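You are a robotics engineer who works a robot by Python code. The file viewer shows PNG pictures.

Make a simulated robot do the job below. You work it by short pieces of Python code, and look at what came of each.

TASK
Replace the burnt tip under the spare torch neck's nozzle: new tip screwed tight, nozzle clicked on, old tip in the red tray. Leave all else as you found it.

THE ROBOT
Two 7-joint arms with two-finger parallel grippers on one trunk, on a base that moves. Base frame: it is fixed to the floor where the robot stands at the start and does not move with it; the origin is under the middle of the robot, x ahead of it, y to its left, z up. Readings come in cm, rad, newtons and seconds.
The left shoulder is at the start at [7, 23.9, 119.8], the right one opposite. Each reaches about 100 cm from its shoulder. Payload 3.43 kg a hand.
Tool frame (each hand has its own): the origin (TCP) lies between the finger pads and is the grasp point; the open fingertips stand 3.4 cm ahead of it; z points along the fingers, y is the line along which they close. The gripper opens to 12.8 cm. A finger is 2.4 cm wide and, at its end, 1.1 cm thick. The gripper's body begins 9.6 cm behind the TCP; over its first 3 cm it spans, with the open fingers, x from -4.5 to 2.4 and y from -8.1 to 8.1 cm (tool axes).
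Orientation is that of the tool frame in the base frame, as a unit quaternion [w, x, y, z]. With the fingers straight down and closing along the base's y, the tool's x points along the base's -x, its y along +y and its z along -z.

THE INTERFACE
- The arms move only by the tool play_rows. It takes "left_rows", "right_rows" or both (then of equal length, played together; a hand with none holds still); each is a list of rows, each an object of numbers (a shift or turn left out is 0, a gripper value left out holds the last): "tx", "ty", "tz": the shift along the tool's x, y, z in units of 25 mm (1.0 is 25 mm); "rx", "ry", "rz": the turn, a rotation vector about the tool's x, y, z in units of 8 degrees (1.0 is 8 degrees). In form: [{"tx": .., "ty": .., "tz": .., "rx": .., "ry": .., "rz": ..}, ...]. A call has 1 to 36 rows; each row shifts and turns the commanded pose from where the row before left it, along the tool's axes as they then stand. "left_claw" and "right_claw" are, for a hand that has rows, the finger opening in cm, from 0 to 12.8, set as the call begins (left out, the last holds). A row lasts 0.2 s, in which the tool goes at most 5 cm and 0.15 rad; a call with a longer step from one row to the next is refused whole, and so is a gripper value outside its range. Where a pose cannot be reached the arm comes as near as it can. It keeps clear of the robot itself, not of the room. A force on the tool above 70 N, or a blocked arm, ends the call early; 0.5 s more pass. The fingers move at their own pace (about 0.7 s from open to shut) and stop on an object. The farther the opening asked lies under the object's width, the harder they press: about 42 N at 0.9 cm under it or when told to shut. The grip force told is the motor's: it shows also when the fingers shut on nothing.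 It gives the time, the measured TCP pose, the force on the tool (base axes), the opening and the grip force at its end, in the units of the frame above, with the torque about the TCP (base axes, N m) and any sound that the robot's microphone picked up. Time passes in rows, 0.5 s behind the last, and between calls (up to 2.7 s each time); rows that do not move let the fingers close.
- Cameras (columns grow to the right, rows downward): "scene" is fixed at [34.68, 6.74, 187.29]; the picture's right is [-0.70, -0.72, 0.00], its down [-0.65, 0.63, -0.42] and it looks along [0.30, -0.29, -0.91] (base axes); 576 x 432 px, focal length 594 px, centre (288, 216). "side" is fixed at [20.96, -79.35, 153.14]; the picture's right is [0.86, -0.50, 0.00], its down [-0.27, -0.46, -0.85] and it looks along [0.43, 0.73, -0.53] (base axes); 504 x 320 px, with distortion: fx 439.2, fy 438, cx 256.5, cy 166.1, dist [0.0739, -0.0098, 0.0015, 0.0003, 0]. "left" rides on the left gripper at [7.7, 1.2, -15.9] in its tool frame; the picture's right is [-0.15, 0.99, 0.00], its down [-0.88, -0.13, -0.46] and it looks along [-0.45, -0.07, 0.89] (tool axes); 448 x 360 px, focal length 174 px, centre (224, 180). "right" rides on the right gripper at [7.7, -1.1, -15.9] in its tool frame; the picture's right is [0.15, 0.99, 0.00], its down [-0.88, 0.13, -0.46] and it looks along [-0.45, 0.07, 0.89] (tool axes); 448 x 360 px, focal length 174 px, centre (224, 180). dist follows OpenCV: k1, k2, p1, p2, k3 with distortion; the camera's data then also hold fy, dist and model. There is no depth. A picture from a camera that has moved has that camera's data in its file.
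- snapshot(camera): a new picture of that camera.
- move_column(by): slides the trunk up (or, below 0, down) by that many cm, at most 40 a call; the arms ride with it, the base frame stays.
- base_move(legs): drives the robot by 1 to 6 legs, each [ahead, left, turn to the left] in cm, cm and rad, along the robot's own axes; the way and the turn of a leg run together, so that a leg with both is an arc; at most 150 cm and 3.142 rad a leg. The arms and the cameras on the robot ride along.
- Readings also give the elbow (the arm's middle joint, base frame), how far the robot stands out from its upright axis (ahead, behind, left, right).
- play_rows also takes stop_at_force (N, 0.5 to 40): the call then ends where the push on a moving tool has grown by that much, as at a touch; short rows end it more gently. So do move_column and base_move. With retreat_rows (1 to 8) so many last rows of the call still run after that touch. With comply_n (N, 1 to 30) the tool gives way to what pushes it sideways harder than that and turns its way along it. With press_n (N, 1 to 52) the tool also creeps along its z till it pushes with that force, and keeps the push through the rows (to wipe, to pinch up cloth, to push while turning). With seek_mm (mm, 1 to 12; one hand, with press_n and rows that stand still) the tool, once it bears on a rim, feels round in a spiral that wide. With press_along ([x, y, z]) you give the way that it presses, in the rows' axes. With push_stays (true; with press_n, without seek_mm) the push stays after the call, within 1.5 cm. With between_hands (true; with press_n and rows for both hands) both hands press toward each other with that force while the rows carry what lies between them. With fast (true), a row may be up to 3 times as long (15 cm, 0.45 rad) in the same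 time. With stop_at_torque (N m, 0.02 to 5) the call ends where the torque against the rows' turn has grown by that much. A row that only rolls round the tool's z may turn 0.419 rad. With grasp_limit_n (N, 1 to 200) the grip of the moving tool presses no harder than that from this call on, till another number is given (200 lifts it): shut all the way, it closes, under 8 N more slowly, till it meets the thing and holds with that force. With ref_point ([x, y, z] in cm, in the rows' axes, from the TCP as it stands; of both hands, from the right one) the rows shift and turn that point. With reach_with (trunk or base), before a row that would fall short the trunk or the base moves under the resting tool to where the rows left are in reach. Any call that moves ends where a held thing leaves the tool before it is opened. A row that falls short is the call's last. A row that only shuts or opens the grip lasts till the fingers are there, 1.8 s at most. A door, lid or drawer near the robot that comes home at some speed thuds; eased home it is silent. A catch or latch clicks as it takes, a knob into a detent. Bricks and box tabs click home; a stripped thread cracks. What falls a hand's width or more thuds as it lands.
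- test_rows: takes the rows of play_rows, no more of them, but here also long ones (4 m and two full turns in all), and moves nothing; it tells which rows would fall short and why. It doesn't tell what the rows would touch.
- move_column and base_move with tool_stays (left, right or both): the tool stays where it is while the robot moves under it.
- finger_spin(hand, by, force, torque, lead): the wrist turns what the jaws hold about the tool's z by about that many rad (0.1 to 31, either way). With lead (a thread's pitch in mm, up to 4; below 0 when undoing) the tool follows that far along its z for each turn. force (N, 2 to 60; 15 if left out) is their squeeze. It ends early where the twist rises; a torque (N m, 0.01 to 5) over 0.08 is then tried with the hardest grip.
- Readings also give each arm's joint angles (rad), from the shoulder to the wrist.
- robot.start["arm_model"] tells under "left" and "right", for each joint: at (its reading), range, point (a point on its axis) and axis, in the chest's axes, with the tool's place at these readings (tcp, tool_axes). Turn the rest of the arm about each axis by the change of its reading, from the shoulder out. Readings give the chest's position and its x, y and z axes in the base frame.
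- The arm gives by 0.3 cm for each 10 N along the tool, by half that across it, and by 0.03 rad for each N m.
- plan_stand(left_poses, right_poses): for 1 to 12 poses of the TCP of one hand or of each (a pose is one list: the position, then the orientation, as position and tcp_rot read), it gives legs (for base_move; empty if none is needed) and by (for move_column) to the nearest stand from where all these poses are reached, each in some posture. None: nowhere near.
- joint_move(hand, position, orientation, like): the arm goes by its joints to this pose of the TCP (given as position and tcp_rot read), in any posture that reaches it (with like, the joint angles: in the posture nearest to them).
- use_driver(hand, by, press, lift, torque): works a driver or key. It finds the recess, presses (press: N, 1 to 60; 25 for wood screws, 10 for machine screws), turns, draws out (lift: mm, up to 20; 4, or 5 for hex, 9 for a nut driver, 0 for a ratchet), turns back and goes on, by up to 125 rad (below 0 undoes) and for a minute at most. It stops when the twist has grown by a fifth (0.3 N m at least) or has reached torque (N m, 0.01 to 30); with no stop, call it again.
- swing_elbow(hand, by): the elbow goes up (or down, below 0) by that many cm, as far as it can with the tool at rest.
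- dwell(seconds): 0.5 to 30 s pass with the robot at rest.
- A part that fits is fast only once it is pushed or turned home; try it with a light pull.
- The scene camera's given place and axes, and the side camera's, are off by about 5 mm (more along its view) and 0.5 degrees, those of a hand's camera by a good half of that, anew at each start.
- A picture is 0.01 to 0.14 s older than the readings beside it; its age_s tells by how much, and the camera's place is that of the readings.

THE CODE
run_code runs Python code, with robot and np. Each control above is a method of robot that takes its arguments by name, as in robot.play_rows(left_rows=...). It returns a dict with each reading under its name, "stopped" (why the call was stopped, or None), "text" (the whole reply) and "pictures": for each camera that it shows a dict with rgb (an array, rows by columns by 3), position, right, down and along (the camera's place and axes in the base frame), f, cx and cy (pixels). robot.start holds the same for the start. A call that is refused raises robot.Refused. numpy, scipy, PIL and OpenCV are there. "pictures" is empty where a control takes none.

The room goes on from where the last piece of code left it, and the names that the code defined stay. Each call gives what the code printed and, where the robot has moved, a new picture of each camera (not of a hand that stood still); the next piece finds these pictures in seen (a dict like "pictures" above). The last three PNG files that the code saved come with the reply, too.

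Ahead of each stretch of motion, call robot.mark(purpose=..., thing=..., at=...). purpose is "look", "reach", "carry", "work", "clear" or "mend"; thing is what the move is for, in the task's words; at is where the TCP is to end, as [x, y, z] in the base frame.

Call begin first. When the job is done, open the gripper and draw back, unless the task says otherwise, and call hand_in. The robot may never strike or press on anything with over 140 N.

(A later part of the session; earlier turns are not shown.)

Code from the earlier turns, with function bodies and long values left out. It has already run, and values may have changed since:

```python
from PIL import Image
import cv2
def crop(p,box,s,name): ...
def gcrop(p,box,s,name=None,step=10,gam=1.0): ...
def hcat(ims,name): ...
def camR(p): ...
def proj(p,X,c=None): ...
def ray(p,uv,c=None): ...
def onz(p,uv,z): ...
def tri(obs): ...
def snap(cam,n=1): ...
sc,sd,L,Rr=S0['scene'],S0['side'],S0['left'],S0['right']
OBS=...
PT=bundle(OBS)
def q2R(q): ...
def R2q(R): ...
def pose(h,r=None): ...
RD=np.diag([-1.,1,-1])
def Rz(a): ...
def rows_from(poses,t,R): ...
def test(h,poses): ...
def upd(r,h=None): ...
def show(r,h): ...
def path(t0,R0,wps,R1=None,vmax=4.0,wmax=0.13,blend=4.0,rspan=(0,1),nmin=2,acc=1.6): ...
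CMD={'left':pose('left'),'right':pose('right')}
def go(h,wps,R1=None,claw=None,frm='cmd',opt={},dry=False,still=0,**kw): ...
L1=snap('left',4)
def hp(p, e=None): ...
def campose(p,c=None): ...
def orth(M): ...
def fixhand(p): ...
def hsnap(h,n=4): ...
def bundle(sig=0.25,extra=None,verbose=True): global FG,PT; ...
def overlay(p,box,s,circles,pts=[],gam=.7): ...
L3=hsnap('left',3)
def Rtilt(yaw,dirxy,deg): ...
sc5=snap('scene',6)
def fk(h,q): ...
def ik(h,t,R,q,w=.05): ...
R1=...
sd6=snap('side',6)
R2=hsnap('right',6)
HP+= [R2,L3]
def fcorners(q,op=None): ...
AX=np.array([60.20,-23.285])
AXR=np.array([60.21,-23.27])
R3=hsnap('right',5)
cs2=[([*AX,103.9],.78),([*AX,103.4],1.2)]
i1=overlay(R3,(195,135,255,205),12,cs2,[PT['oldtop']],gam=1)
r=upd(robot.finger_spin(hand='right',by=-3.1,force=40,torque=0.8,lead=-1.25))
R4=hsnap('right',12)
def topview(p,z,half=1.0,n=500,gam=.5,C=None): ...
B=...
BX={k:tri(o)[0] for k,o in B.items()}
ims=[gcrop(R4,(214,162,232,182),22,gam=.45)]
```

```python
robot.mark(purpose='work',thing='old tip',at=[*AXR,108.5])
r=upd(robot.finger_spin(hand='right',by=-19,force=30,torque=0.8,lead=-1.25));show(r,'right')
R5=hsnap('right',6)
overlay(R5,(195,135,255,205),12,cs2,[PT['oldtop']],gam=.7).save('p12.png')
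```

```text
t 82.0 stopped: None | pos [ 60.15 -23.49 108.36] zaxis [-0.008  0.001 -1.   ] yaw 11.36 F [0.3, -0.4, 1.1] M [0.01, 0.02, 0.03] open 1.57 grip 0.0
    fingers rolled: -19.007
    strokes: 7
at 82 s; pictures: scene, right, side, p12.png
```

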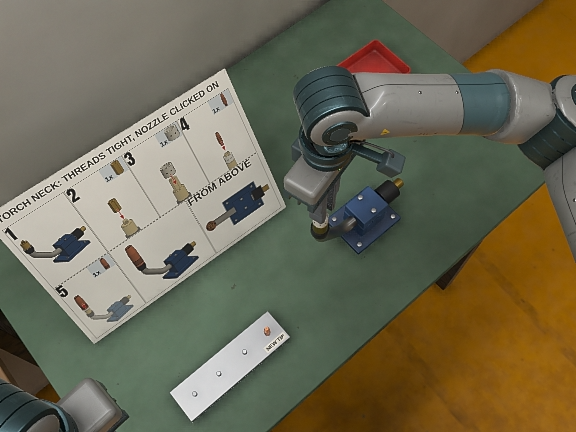

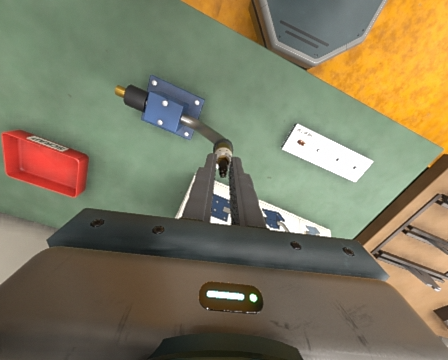

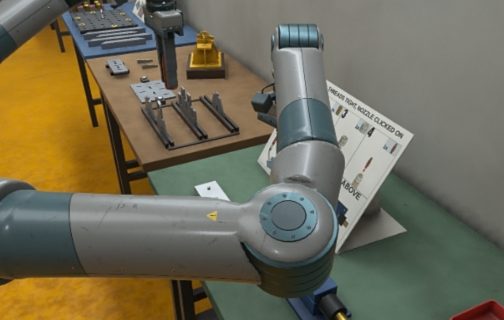

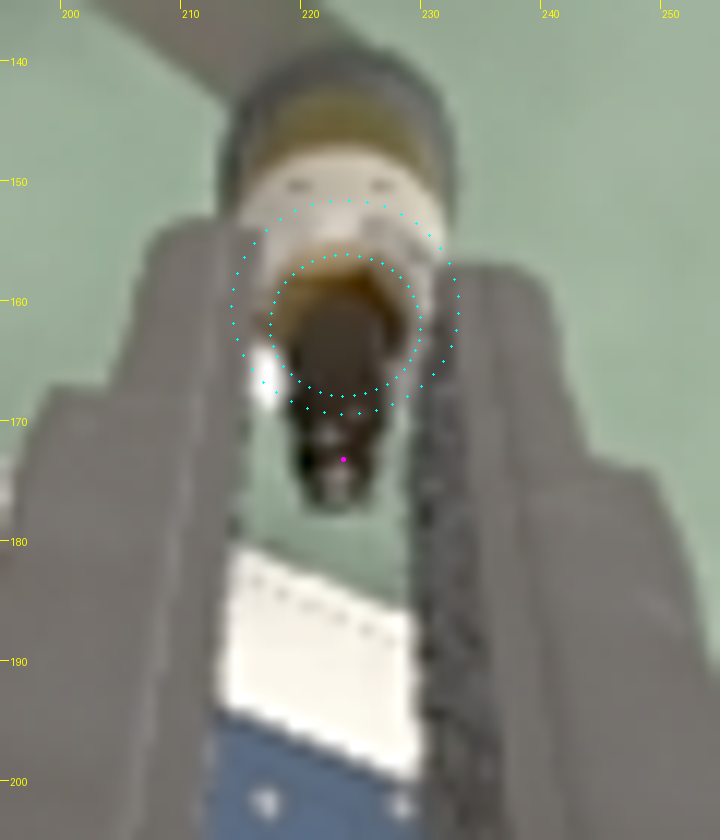

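```python
print(hp(R5)[0])
robot.mark(purpose='work',thing='old tip',at=[*AXR,108.9])
r=upd(robot.finger_spin(hand='right',by=-22,force=25,torque=0.8,lead=-1.25));show(r,'right')
R6=hsnap('right',6);sc9=snap('scene',4)
hcat([overlay(R6,(195,135,255,205),12,cs2,[PT['oldtop']],gam=.7),overlay(sc9,(295,175,350,245),12,cs2)],'p13.png');print(r['right_joint angles'],r['right_elbow'])
```

```text
[ 60.147 -23.418 108.349]
t 93.2 stopped: it has come off its thread and is still held | pos [ 60.36 -23.46 108.66] zaxis [-0.008 -0.    -1.   ] yaw 31.21 F [-0.4, -0.9, -0.2] M [-0.02, 0.0, -0.02] open 0.88 grip 24.7
    fingers rolled: -3.491
    strokes: 2
    stopped: it has come off its thread and is still held
[1.607, 0.714, -1.283, 1.754, -1.478, 1.876, -2.627] [41.54, -49.31, 122.47]
at 93 s; pictures: scene, right, side, p13.png
```

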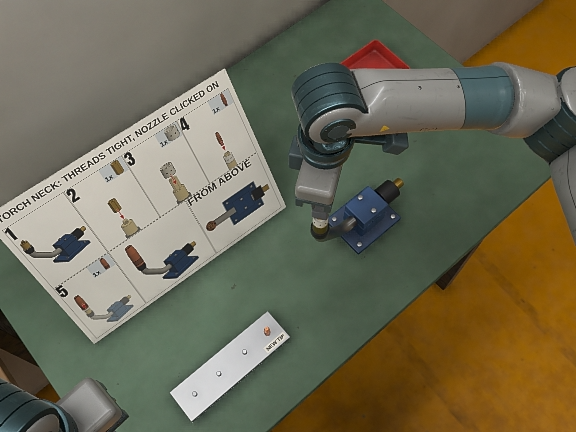

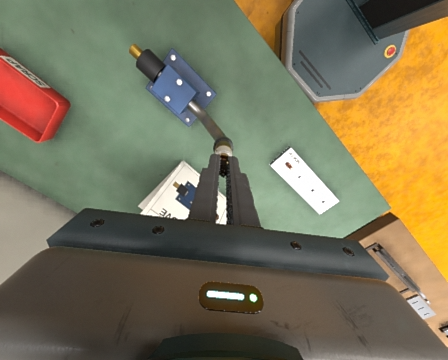

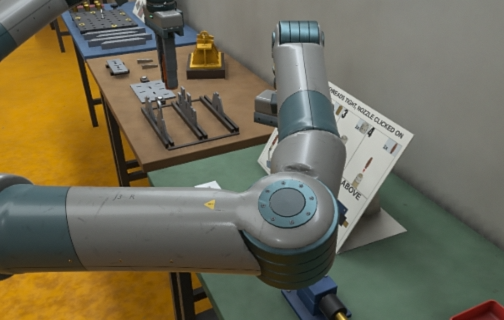

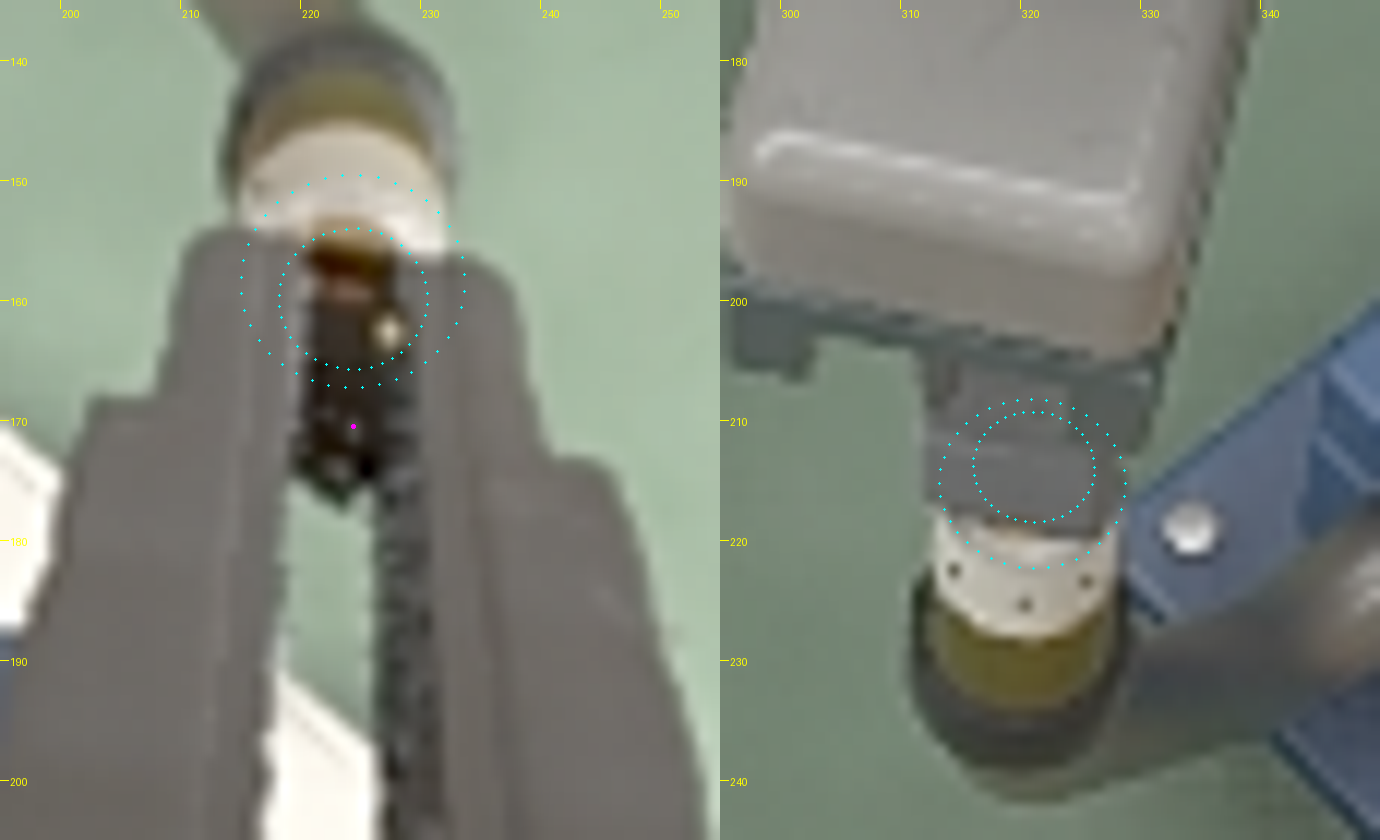

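```python
for nm,o in dict(nl=[(sc,(359,107.5)),(L1,(138.5,196)),(R4,(98.5,173))],fl=[(sc,(324.5,75)),(R5,(81.5,197.5))],nr=[(sc,(411,69)),(R4,(19,162))]).items(): print(nm,*tri(o))
print('card BR',tri([(sc,(286,206.8)),(sd,(337,253.8)),(L,(149,150.8)),(R1,(243.6,156.8))]))
cor=np.array([onz(sc,u,88.6) for u in((359,107.5),(324.5,75),(376,38.5),(411,69))]);print(cor,cor.mean(0))
CMD['right']=hp(R6)
t0,R0=CMD['right']
TC=cor.mean(0)[:2]+[-1,1]
for tl in (10,15,20):
    Rt=Rtilt(-40,[73,-34],tl);end=np.r_[TC,86.4]-Rt[:,2]*4.6
    print(tl,end);go('right',[t0+[0,0,5],[70,-41,110],end+[-1,.5,9],end],Rt,blend=[2.2,8,4],rspan=(.06,.8),dry=True)
```

```text
nl [ 81.144 -57.548  75.996] [array([-2.2,  1.6]), array([-1.2,  1. ]), array([-0.5, -1.2])]
fl [ 86.902 -51.855  87.405] [array([-2. ,  1.7]), array([-2.6, -0.4])]
nr [ 74.89  -65.655  88.227] [array([0.3, 0.1]), array([0.2, 0.2])]
card BR (array([ 71.583, -26.402,  85.256]), [array([ 0.3, -0.3]), array([-0.4,  0.1]), array([0.3, 0.2]), array([0. , 0.1])])
[[ 75.853 -50.838  88.6  ]
 [ 86.283 -51.743  88.6  ]
 [ 85.243 -66.259  88.6  ]
 [ 74.789 -65.356  88.6  ]] [ 80.542 -58.549  88.6  ]
10 [ 78.818 -57.212  90.93 ]
16 every row is in reach
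15 [ 78.463 -57.046  90.843]
16 every row is in reach
20 [ 78.116 -56.885  90.723]
16 every row is in reach
at 93 s; pictures: scene, side
```

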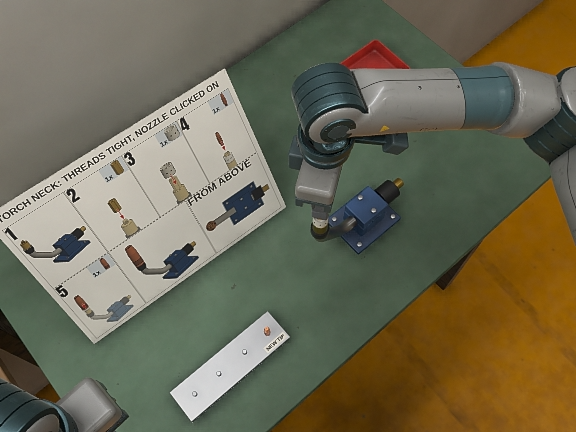

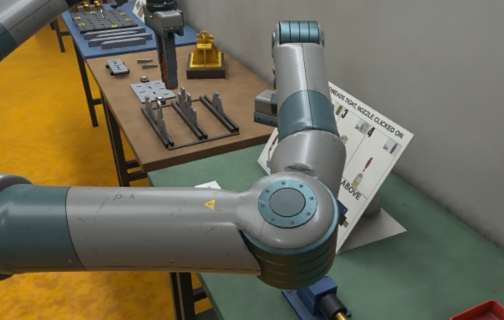

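```python
Rt=Rtilt(-40,[73,-34],17);end=np.r_[TC,86.4]-Rt[:,2]*4.6
robot.mark(purpose='carry',thing='old tip',at=list(end))
r=go('right',[t0+[0,0,5],[70,-41,110],end+[-1,.5,9],end],Rt,blend=[2.4,8,4],rspan=(.06,.85),acc=.8)
R7=hsnap('right',6);sc10=snap('scene',6);sd10=snap('side',4)
t,R=hp(R7)
hcat([overlay(R7,(195,135,255,205),12,[],[t+R@[0,0,z] for z in (1,2,3,4,5)],gam=.7),overlay(sc10,(300,195,345,245),16,cs2,gam=1)],'p14.png');print(r['right_joint angles'],r['right_elbow'])
```

```text
t 97.8 stopped: None | pos [ 78.28 -57.08  90.78] zaxis [ 0.265 -0.123 -0.956] yaw -39.11 F [0.2, -0.3, -0.1] M [-0.03, 0.0, -0.01] open 0.88 grip 25.2
    right joints allow a turn about the tool's z of: [5.411, -0.524]
   err [-0.043 -0.099 -0.019]
[1.454, 0.84, -1.524, 0.925, -1.763, 1.234, -2.334] [37.89, -53.59, 116.54]
at 98 s; pictures: scene, right, side, p14.png
```

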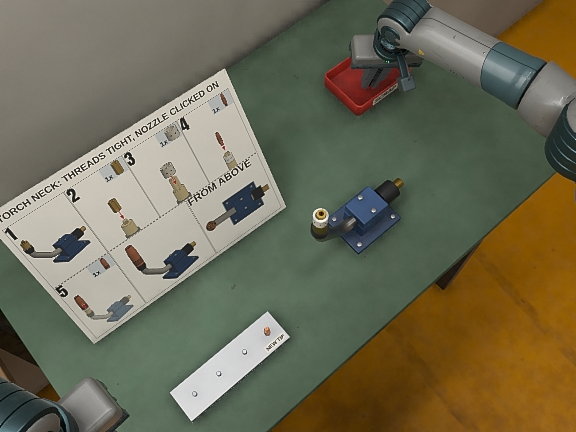

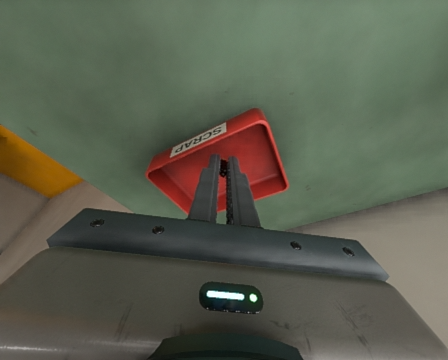

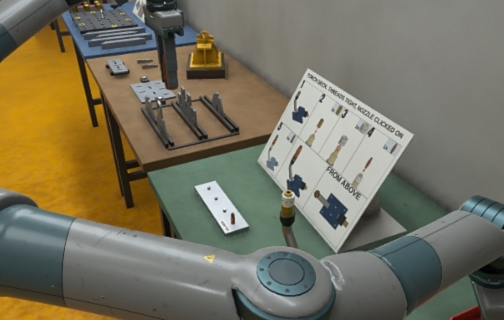

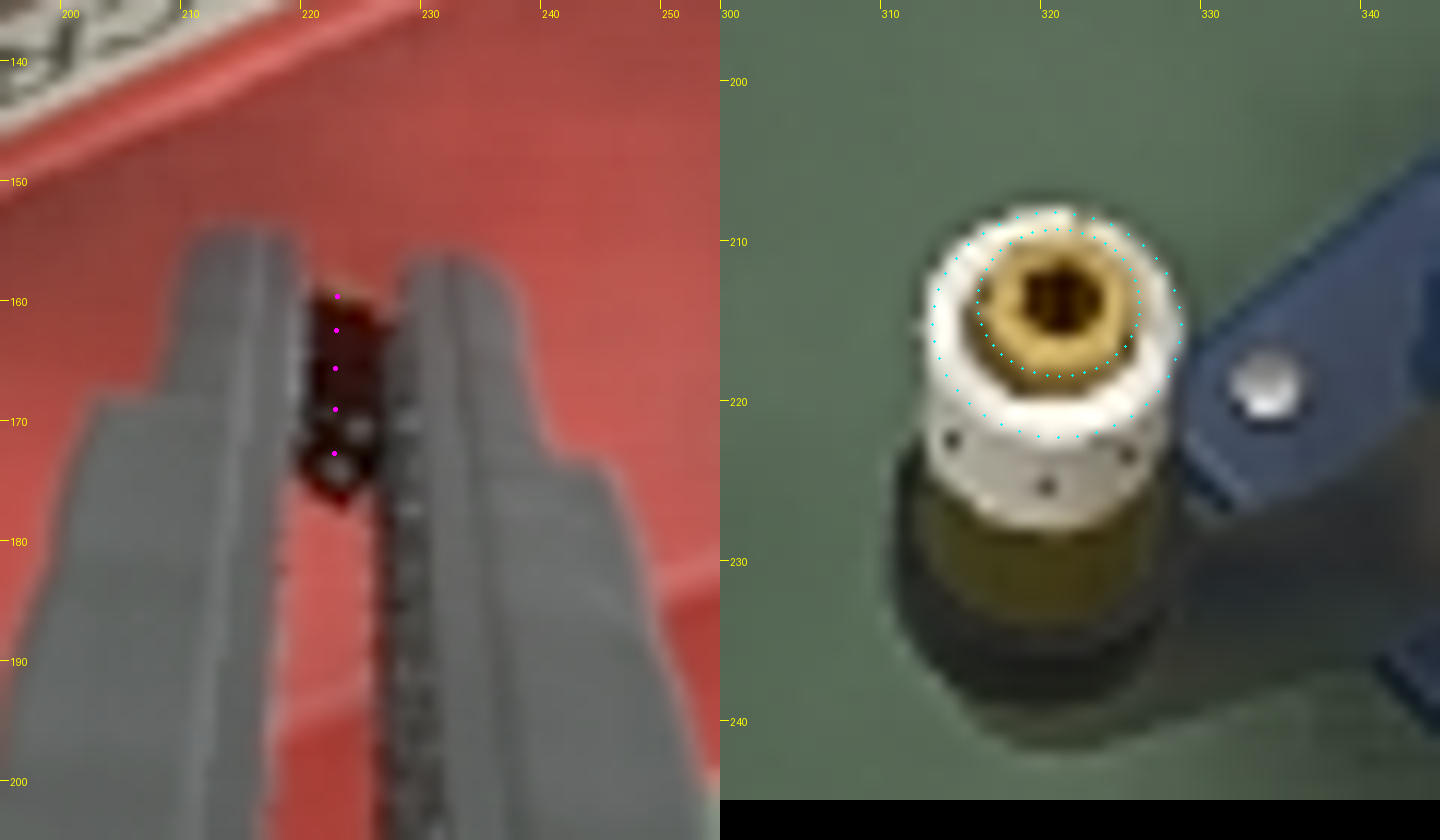

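```python
OBS['newtop'].append((sd6,(232.6,212.7)))
NT=tri(OBS['newtop'])[0];print(NT)
RN=Rz(-45)@RD
wp=[end+[-2,1,12],[59,-35,112.5],[NT[0],NT[1]-1,112.5],[NT[0],NT[1],96]]
go('right',wp,RN,blend=[6,9,9],rspan=(.05,.6),dry=True)
robot.mark(purpose='clear',thing='old tip',at=list(end))
r=upd(robot.play_rows(right_rows=[{}],right_claw=2.6));show(r,'right')
R8=hsnap('right',3);gcrop(R8,(140,100,300,230),6,'p15.png',gam=.7)
```

```text
[56.261 -6.991 89.42 ]
23 every row is in reach
t 98.4 stopped: None | pos [ 78.32 -57.04  90.96] zaxis [ 0.262 -0.123 -0.957] yaw -39.59 F [0.0, 0.0, 0.9] M [-0.02, 0.0, -0.01] open 2.6 grip 0.1
    right joints allow a turn about the tool's z of: [5.411, -0.524]
at 99 s; pictures: scene, right, side, p15.png
```

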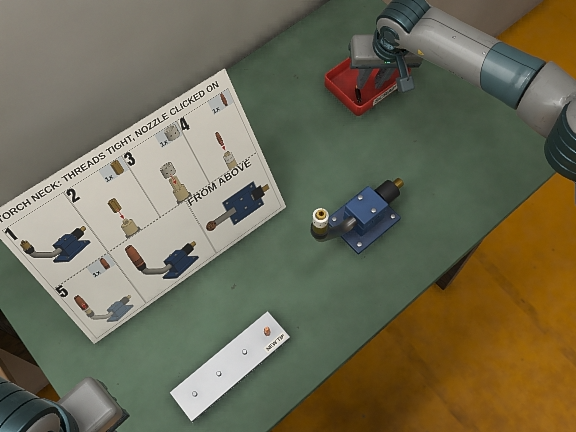

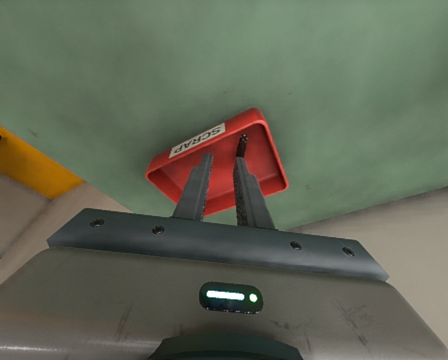

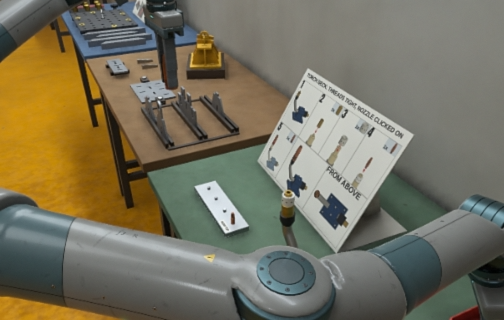

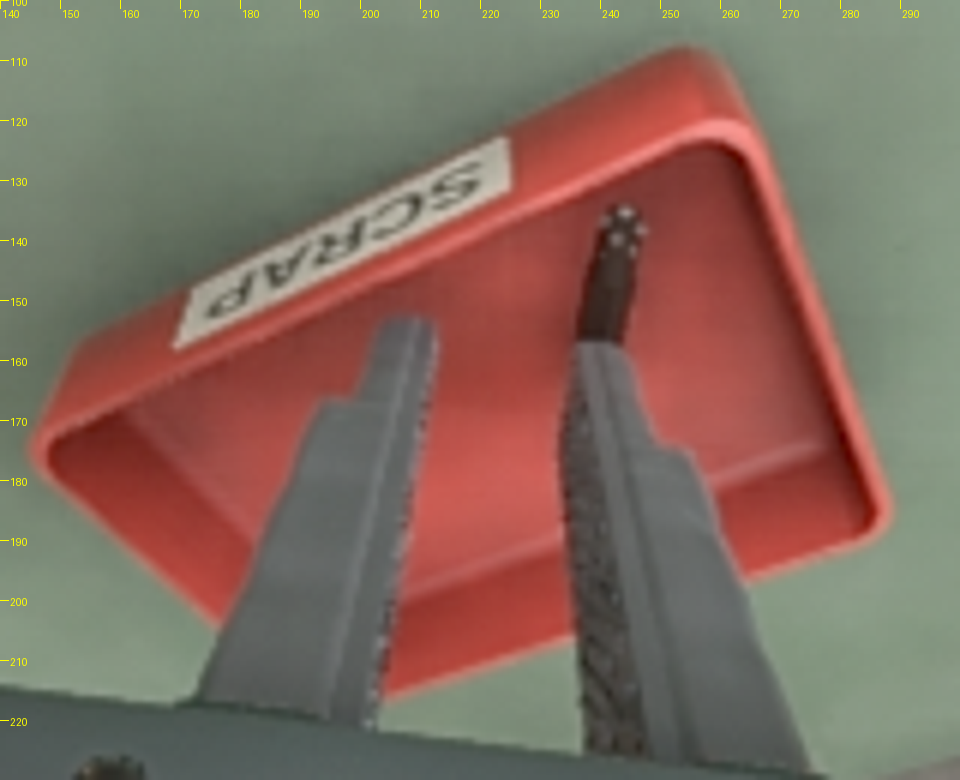

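```python
robot.mark(purpose='reach',thing='new tip',at=[NT[0],NT[1],90.2])
r=go('right',wp,RN,blend=[6,9,9],rspan=(.05,.6));print(r['right_joint angles'],r['right_elbow'])
R9=hsnap('right',8);sc11=snap('scene',3)
cs3=[([NT[0],NT[1],86.2],.5)]
hcat([overlay(R9,(185,105,265,185),12,cs3,[NT],gam=1.2),overlay(R9,(212,138,236,162),30,cs3,[NT],gam=1.2)],'p16.png')
```

```text
t 104.4 stopped: None | pos [56.2  -6.71 96.28] zaxis [ 0.  0. -1.] yaw -45.03 F [0.0, 0.7, 0.5] M [0.04, 0.0, 0.0] open 2.6 grip 0.1
    right joints allow a turn about the tool's z of: [4.014, -1.92]
   err [-0.061  0.281  0.28 ]
[1.611, 0.447, -1.628, 1.859, -1.553, 1.52, -0.944] [46.99, -39.42, 121.59]
at 104 s; pictures: scene, right, side, p16.png
```

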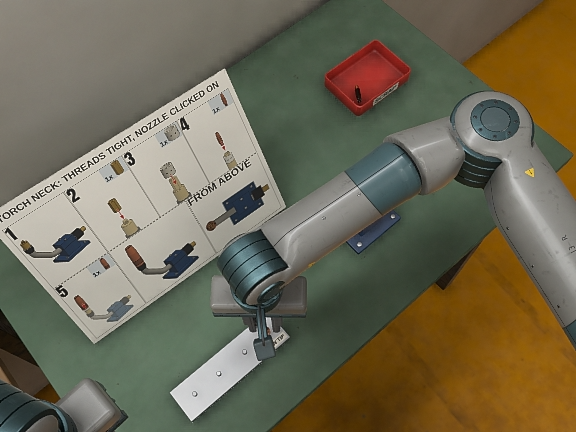

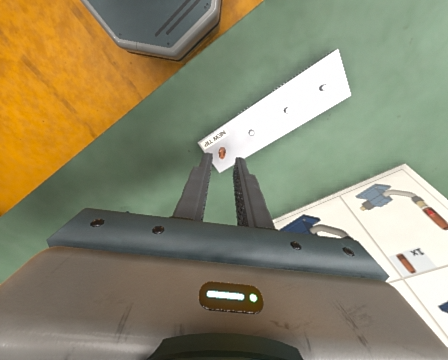

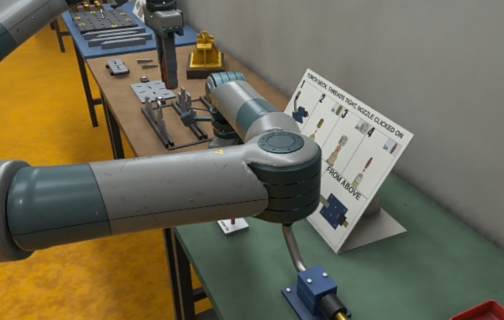

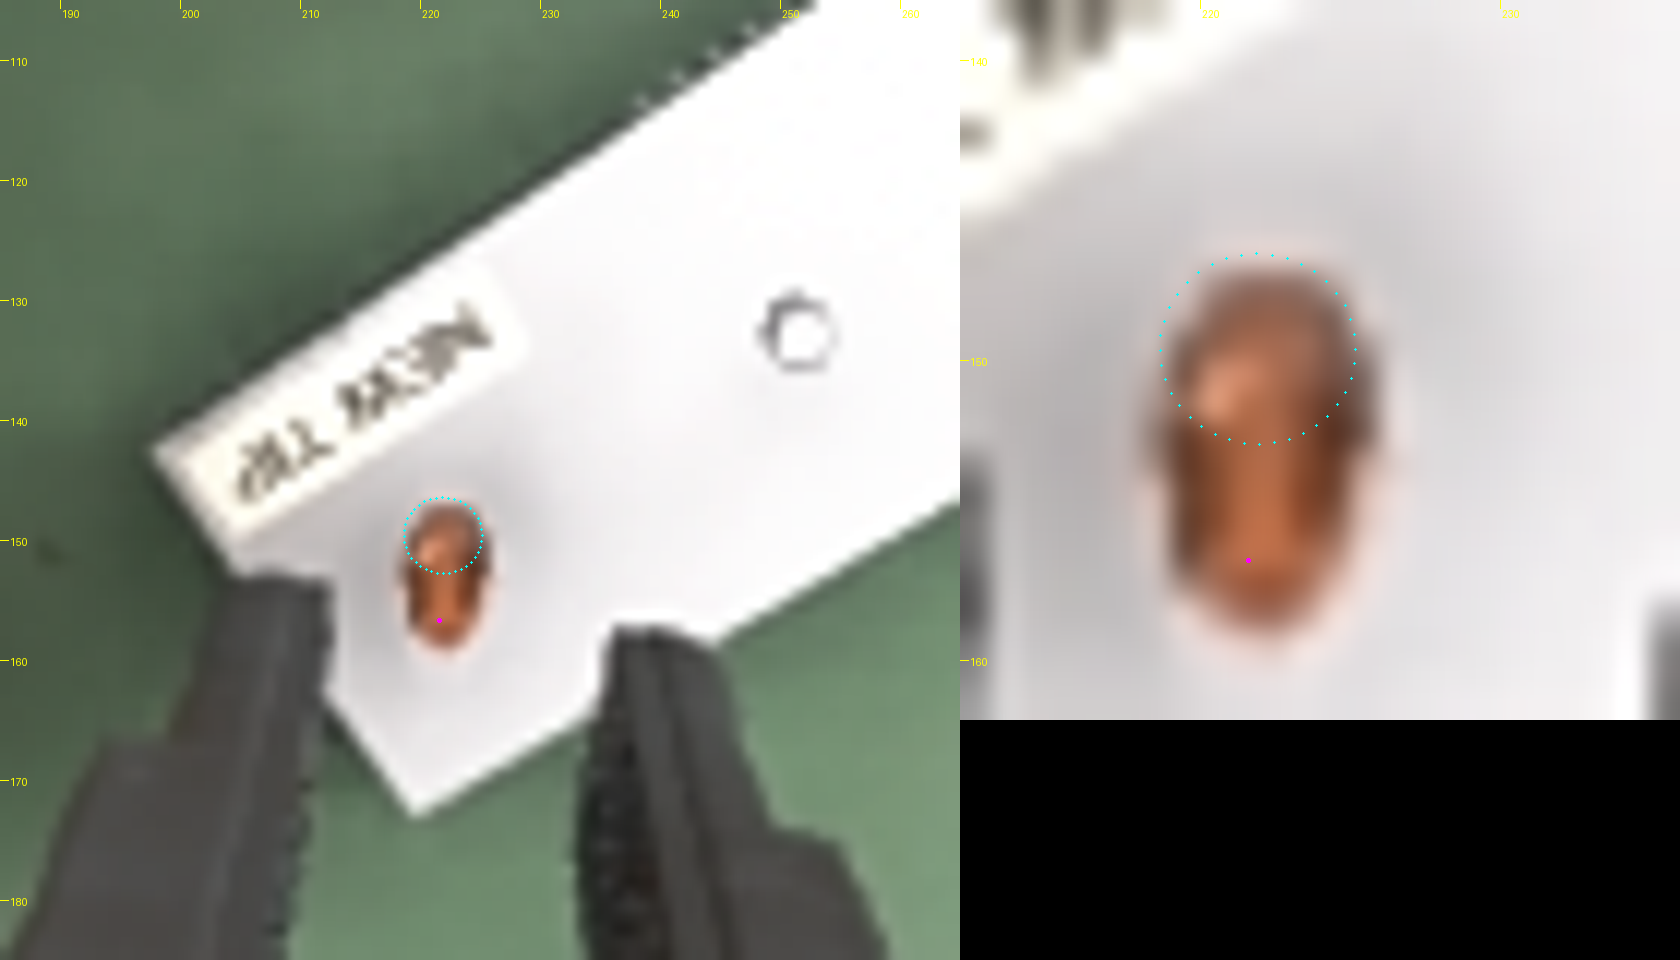

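```python
HP.append(R9)
for k,uv in dict(newtop=(222.0,157.0),rack_fr=(219.7,173.2),rack_nr=(197.3,142.3)).items():
    print(k,proj(R9,PT[k])-uv);OBS[k].append((R9,uv))
OBS['holder'][2]=(sc10,(321.3,213.6))
OBS['newbase']=[(R9,(222.3,150.0)),(sd6,(232.9,223.1)),(sc,(267.5,333.2))]
bundle()
print(hp(R9)[0])
```

```text
newtop [-0.432 -0.393]
rack_fr [-0.527 -0.182]
rack_nr [-0.57  -0.281]
scene [-0.142 -0.174  0.659] [-0.027 -0.847  0.459]
side [-0.413  0.078  0.118] [-0.06   0.031 -0.01 ]
left [-0.056 -0.228  0.306] [-0.008  0.046  0.09 ]
right [0.117 0.04  0.102] [ 0.138  0.001 -0.152]
FG [1.134 0.047 3.33 ]
e left [ 0.025  0.011 -0.007] [ 0.027 -0.044  0.006] [ 67.073  -3.731 118.905]
e left [ 0.024 -0.009  0.042] [-0.009  0.002 -0.021] [ 60.186 -23.425 113.047]
e right [ 0.01  -0.007 -0.008] [-0.104 -0.016 -0.022] [ 37.785 -36.03  124.293]
e right [ 0.015 -0.012  0.011] [ 0.017 -0.03   0.045] [ 60.213 -23.351 119.942]
e right [-0.054  0.032 -0.032] [ 0.049 -0.     0.009] [ 60.169 -23.313 111.103]
e left [-0.007 -0.006  0.001] [0.005 0.012 0.003] [ 59.96  -23.28  103.312]
e right [-0.021 -0.007 -0.002] [-0.009  0.021 -0.007] [56.182 -6.688 96.218]
noztop [ 60.199 -23.292 107.447] [0.037 0.029 0.113] -0.1,0.2 0.0,-0.0 0.1,-0.0 0.1,-0.2 -0.2,0.2
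s_top_near [ 57.802 -34.632  92.003] [0.048 0.05  0.137] 0.1,0.0 0.0,0.1 -0.1,-0.0 0.1,0.1 -0.1,0.0 0.0,0.0 0.1,-0.1
s_top_far [ 61.197 -34.828  91.989] [0.056 0.052 0.145] -0.1,0.2 -0.1,0.0 -0.1,-0.0 -0.2,0.1 0.0,0.1
s_nl [ 56.394 -30.206  86.229] [0.049 0.049 0.147] -0.0,0.0 0.1,-0.0 0.1,-0.0 0.0,0.1 -0.1,-0.1 0.1,-0.0 -0.0,-0.0 -0.1,-0.1
s_nr [ 55.827 -38.792  86.152] [0.056 0.077 0.176] 0.0,0.1 0.0,-0.0 0.1,0.1 -0.2,-0.0 0.0,0.1 0.1,-0.1
s_fl [ 63.153 -30.621  86.232] [0.062 0.062 0.182] 0.0,-0.0 -0.1,-0.0 -0.1,-0.2 0.1,0.0 -0.0,0.0 0.1,0.0
rack_nr [53.12  -9.32  86.136] [0.047 0.044 0.148] 0.2,-0.1 -0.0,0.0 0.2,0.1 0.1,0.0 -0.1,-0.0
rack_fr [59.177 -9.681 86.219] [0.05  0.043 0.148] -0.2,-0.2 -0.0,0.1 0.0,0.0 -0.0,-0.0 0.0,-0.3 -0.1,-0.0
rack_nl [54.449 11.676 86.313] [0.065 0.071 0.176] 0.2,0.2 0.1,-0.1 0.0,0.1 -0.1,-0.1 0.1,0.1
rack_fl [60.447 11.308 86.407] [0.07  0.072 0.184] -0.1,-0.1 -0.1,-0.1 -0.1,-0.1 0.0,-0.1
newtop [56.301 -6.987 89.419] [0.048 0.041 0.148] -0.1,0.0 -0.1,-0.0 0.0,0.0 0.0,-0.0
oldtop [ 60.218 -23.302 107.23 ] [0.035 0.028 0.114] 0.2,-0.3 -0.1,0.0 -0.0,-0.3 0.3,-0.2 0.0,0.2 0.0,0.1 0.1,-0.2
holder [ 60.209 -23.255 103.89 ] [0.041 0.036 0.123] -0.1,0.2 -0.0,0.3 -0.2,0.5 -0.1,-0.1
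newbase [56.289 -6.963 86.306] [0.053 0.046 0.158] 0.0,-0.0 0.0,-0.0 0.0,-0.0
fingers -0.1,-0.3 0.1,0.0 -0.3,0.0 -0.2,-0.2 0.0,0.2 0.0,0.0 0.3,0.1 0.2,0.3 0.1,0.0 0.0,0.0 0.2,0.1 -0.7,0.4 0.0,-0.1 0.2,-0.2 -0.4,-0.3 -0.1,-0.7
[56.182 -6.688 96.218]
at 104 s; pictures: none, as the robot has not moved
```

```python
NT=np.array([56.30,-6.98,89.42])
CMD['right']=(hp(R9)[0],RN)
r=go('right',[[NT[0],NT[1],93.5],[NT[0],NT[1],90.15]],vmax=2,acc=1);print(r['right_elbow'])
R10=hsnap('right',8);print(hp(R10)[0])
cs3=[([NT[0],NT[1],86.25],.5)]
hcat([overlay(R10,(185,125,265,205),12,cs3,[NT,PT['rack_fr'],PT['rack_nr']],gam=1.),overlay(R10,(211,153,235,179),30,cs3,[NT],gam=1.)],'p17.png')
t,R=hp(R10);print([proj(R10,t+R@[0,0,z]) for z in (.7,3.9)])
```

```text
t 106.1 stopped: None | pos [56.34 -7.16 90.01] zaxis [ 0.  0. -1.] yaw -45.03 F [-0.2, -0.5, 0.2] M [0.0, -0.01, 0.0] open 2.6 grip 0.0
    right joints allow a turn about the tool's z of: [4.014, -1.92]
   err [ 0.04 -0.18 -0.14]
[47.15, -39.38, 118.21]
[56.347 -7.107 90.096]
[array([222.891, 174.015]), array([223.071, 162.843])]
at 106 s; pictures: scene, right, side, p17.png
```

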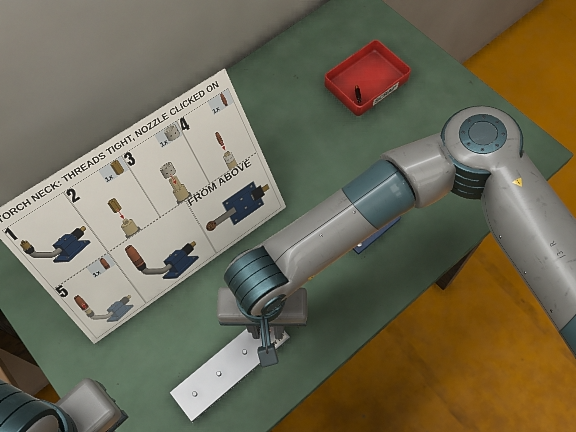

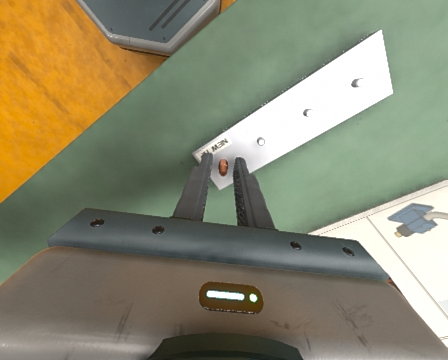

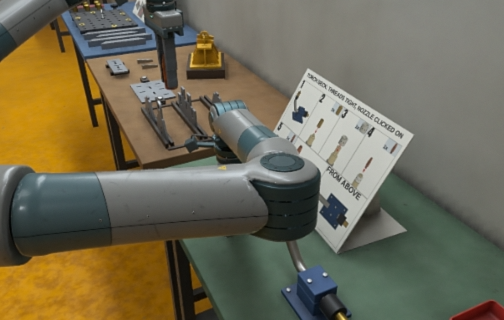

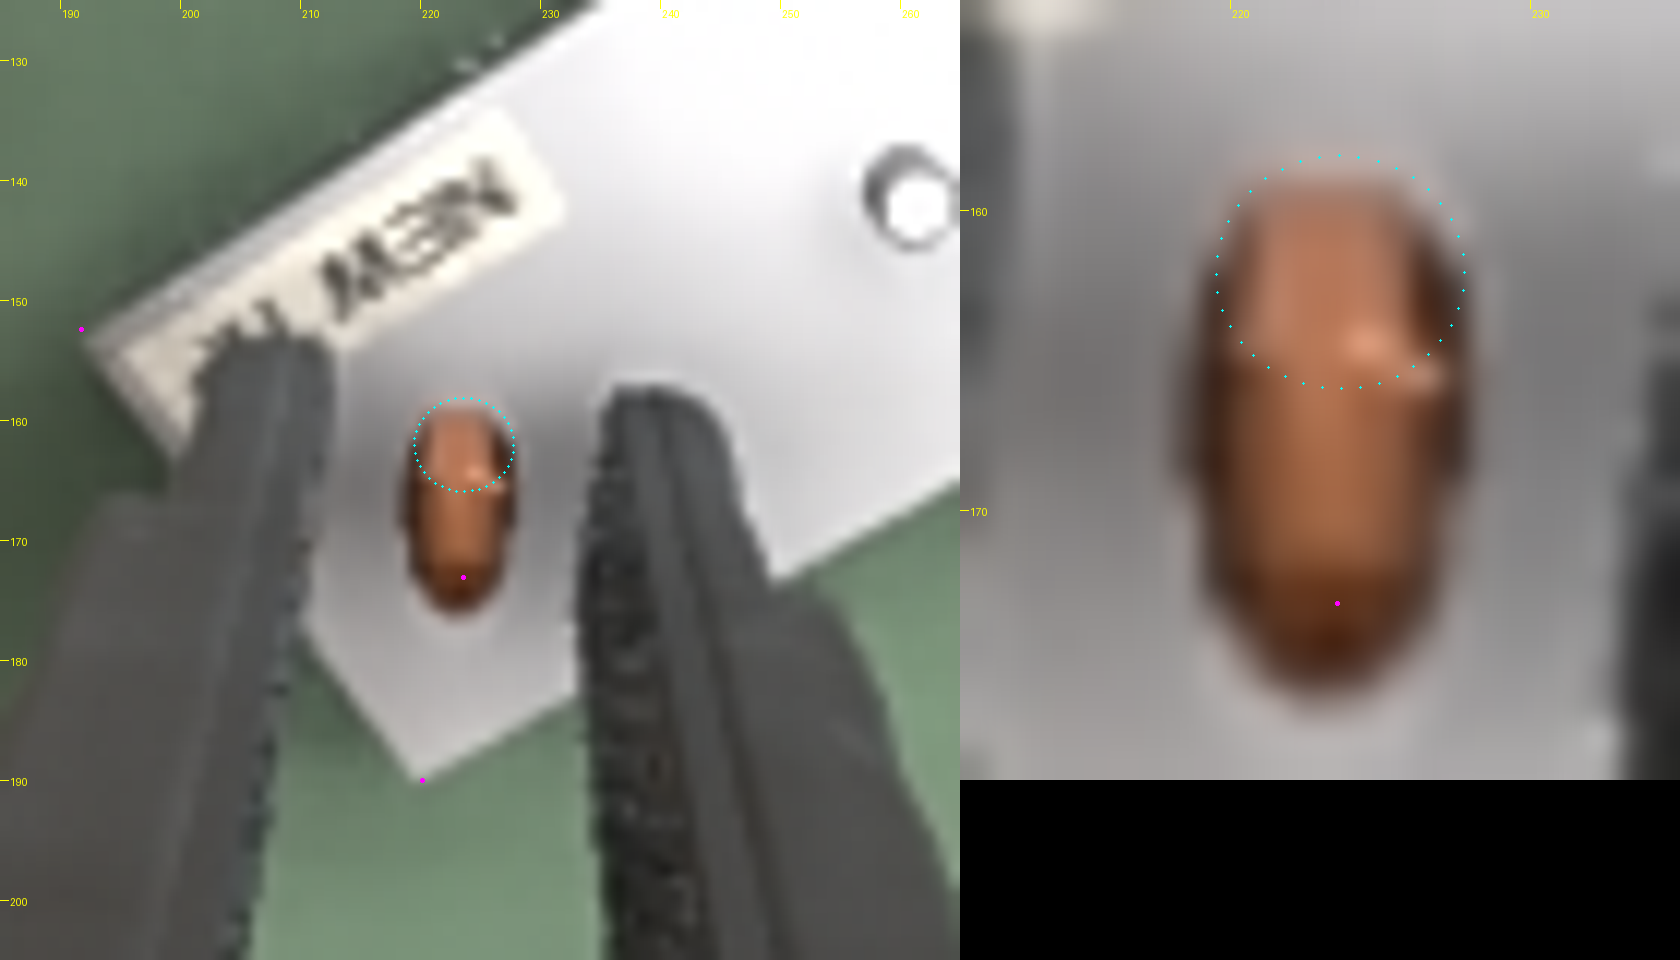

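```python
r=upd(robot.play_rows(right_rows=[{}]*2,right_claw=0));show(r,'right')
R11=hsnap('right',6)
hcat([overlay(R11,(185,125,265,205),12,[],[NT,PT['rack_fr'],PT['rack_nr']],gam=.8),overlay(R11,(211,153,235,179),30,[],[NT],gam=.8)],'p18.png')
wp=[[NT[0],NT[1],112],[*AXR,112.5],[*AXR,109.8]]
go('right',wp,blend=[8,1.3],acc=.8,dry=True)
```

```text
t 106.8 stopped: None | pos [56.38 -7.19 90.  ] zaxis [-0.003 -0.001 -1.   ] yaw -45.03 F [-0.3, -0.1, 0.0] M [-0.01, 0.0, -0.01] open 0.86 grip 42.0
    right joints allow a turn about the tool's z of: [4.014, -1.92]
15 every row is in reach
at 107 s; pictures: scene, right, side, p18.png
```

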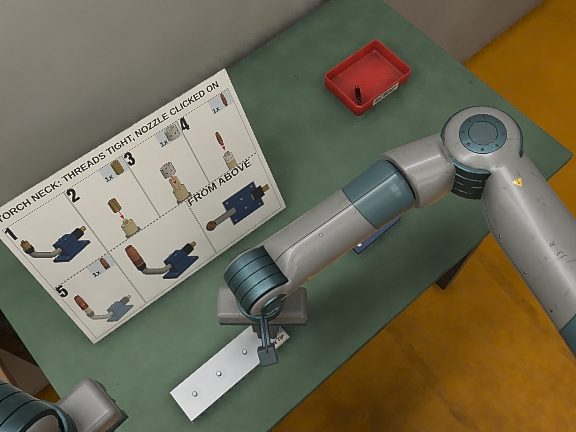

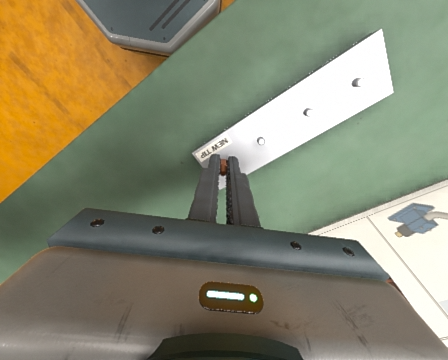

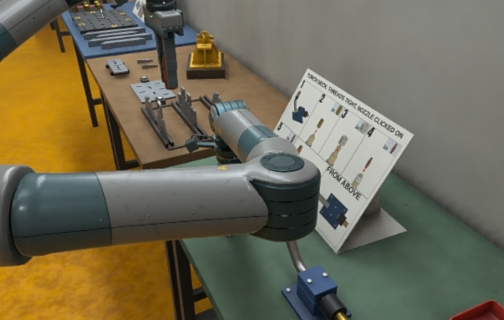

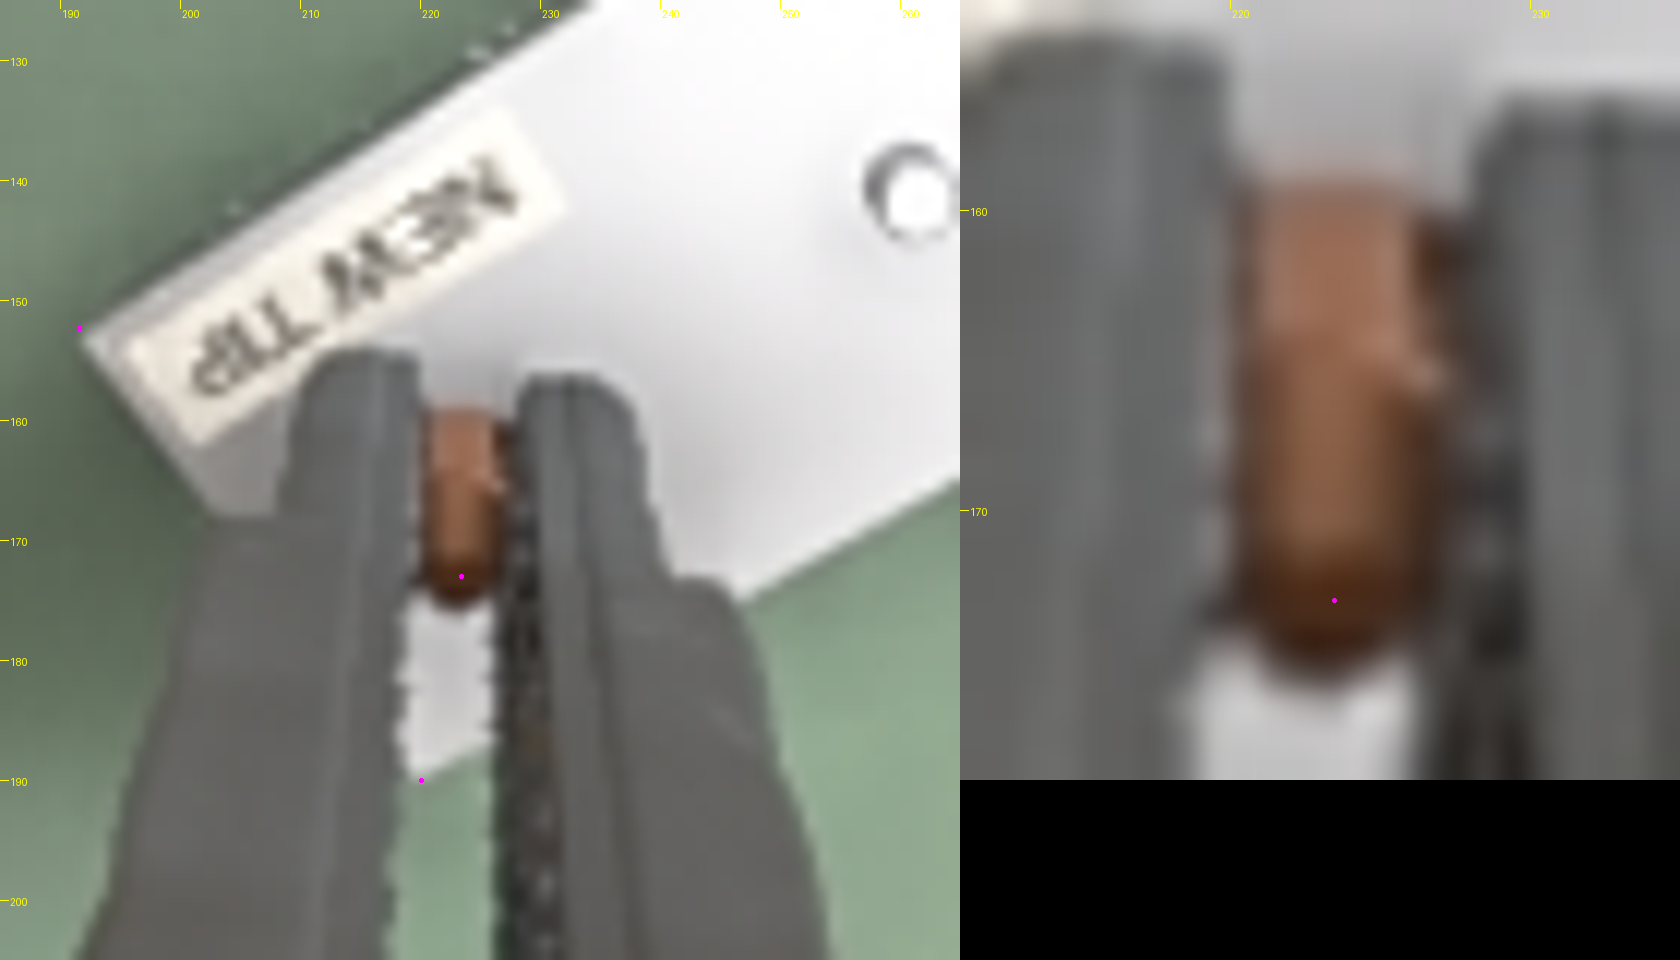

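```python
robot.mark(purpose='carry',thing='new tip',at=[*AXR,108.3])
wp=[[NT[0],NT[1],112],[*AXR,113],[*AXR,110.2]]
r=go('right',wp,blend=[8,1.4],acc=.7);print(r['right_joint angles'],r['right_elbow'])
R12=hsnap('right',8);sc12=snap('scene',6);print(hp(R12)[0])
t,R=hp(R12);tp=[t+R@[0,0,z] for z in (.7,3.85,4.7)]
hcat([overlay(R12,(205,130,245,185),16,cs2,tp,gam=.8),overlay(sc12,(302,185,342,240),16,cs2,tp+fcorners(R12),gam=.8),overlay(R12,(155,125,210,185),14,[],[PT[k] for k in PT if k.startswith('s_')],gam=1)],'p19.png')
```

```text
t 110.5 stopped: None | pos [ 60.25 -23.62 110.05] zaxis [-0.003 -0.001 -1.   ] yaw -45.03 F [0.1, -0.2, -0.3] M [-0.02, 0.0, 0.0] open 0.86 grip 42.2
    right joints allow a turn about the tool's z of: [4.363, -1.571]
   err [ 0.04 -0.35 -0.15]
[1.796, 0.738, -1.525, 1.751, -1.372, 1.731, -1.323] [40.13, -50.35, 128.02]
[ 60.282 -23.586 110.117]
at 110 s; pictures: scene, right, side
```

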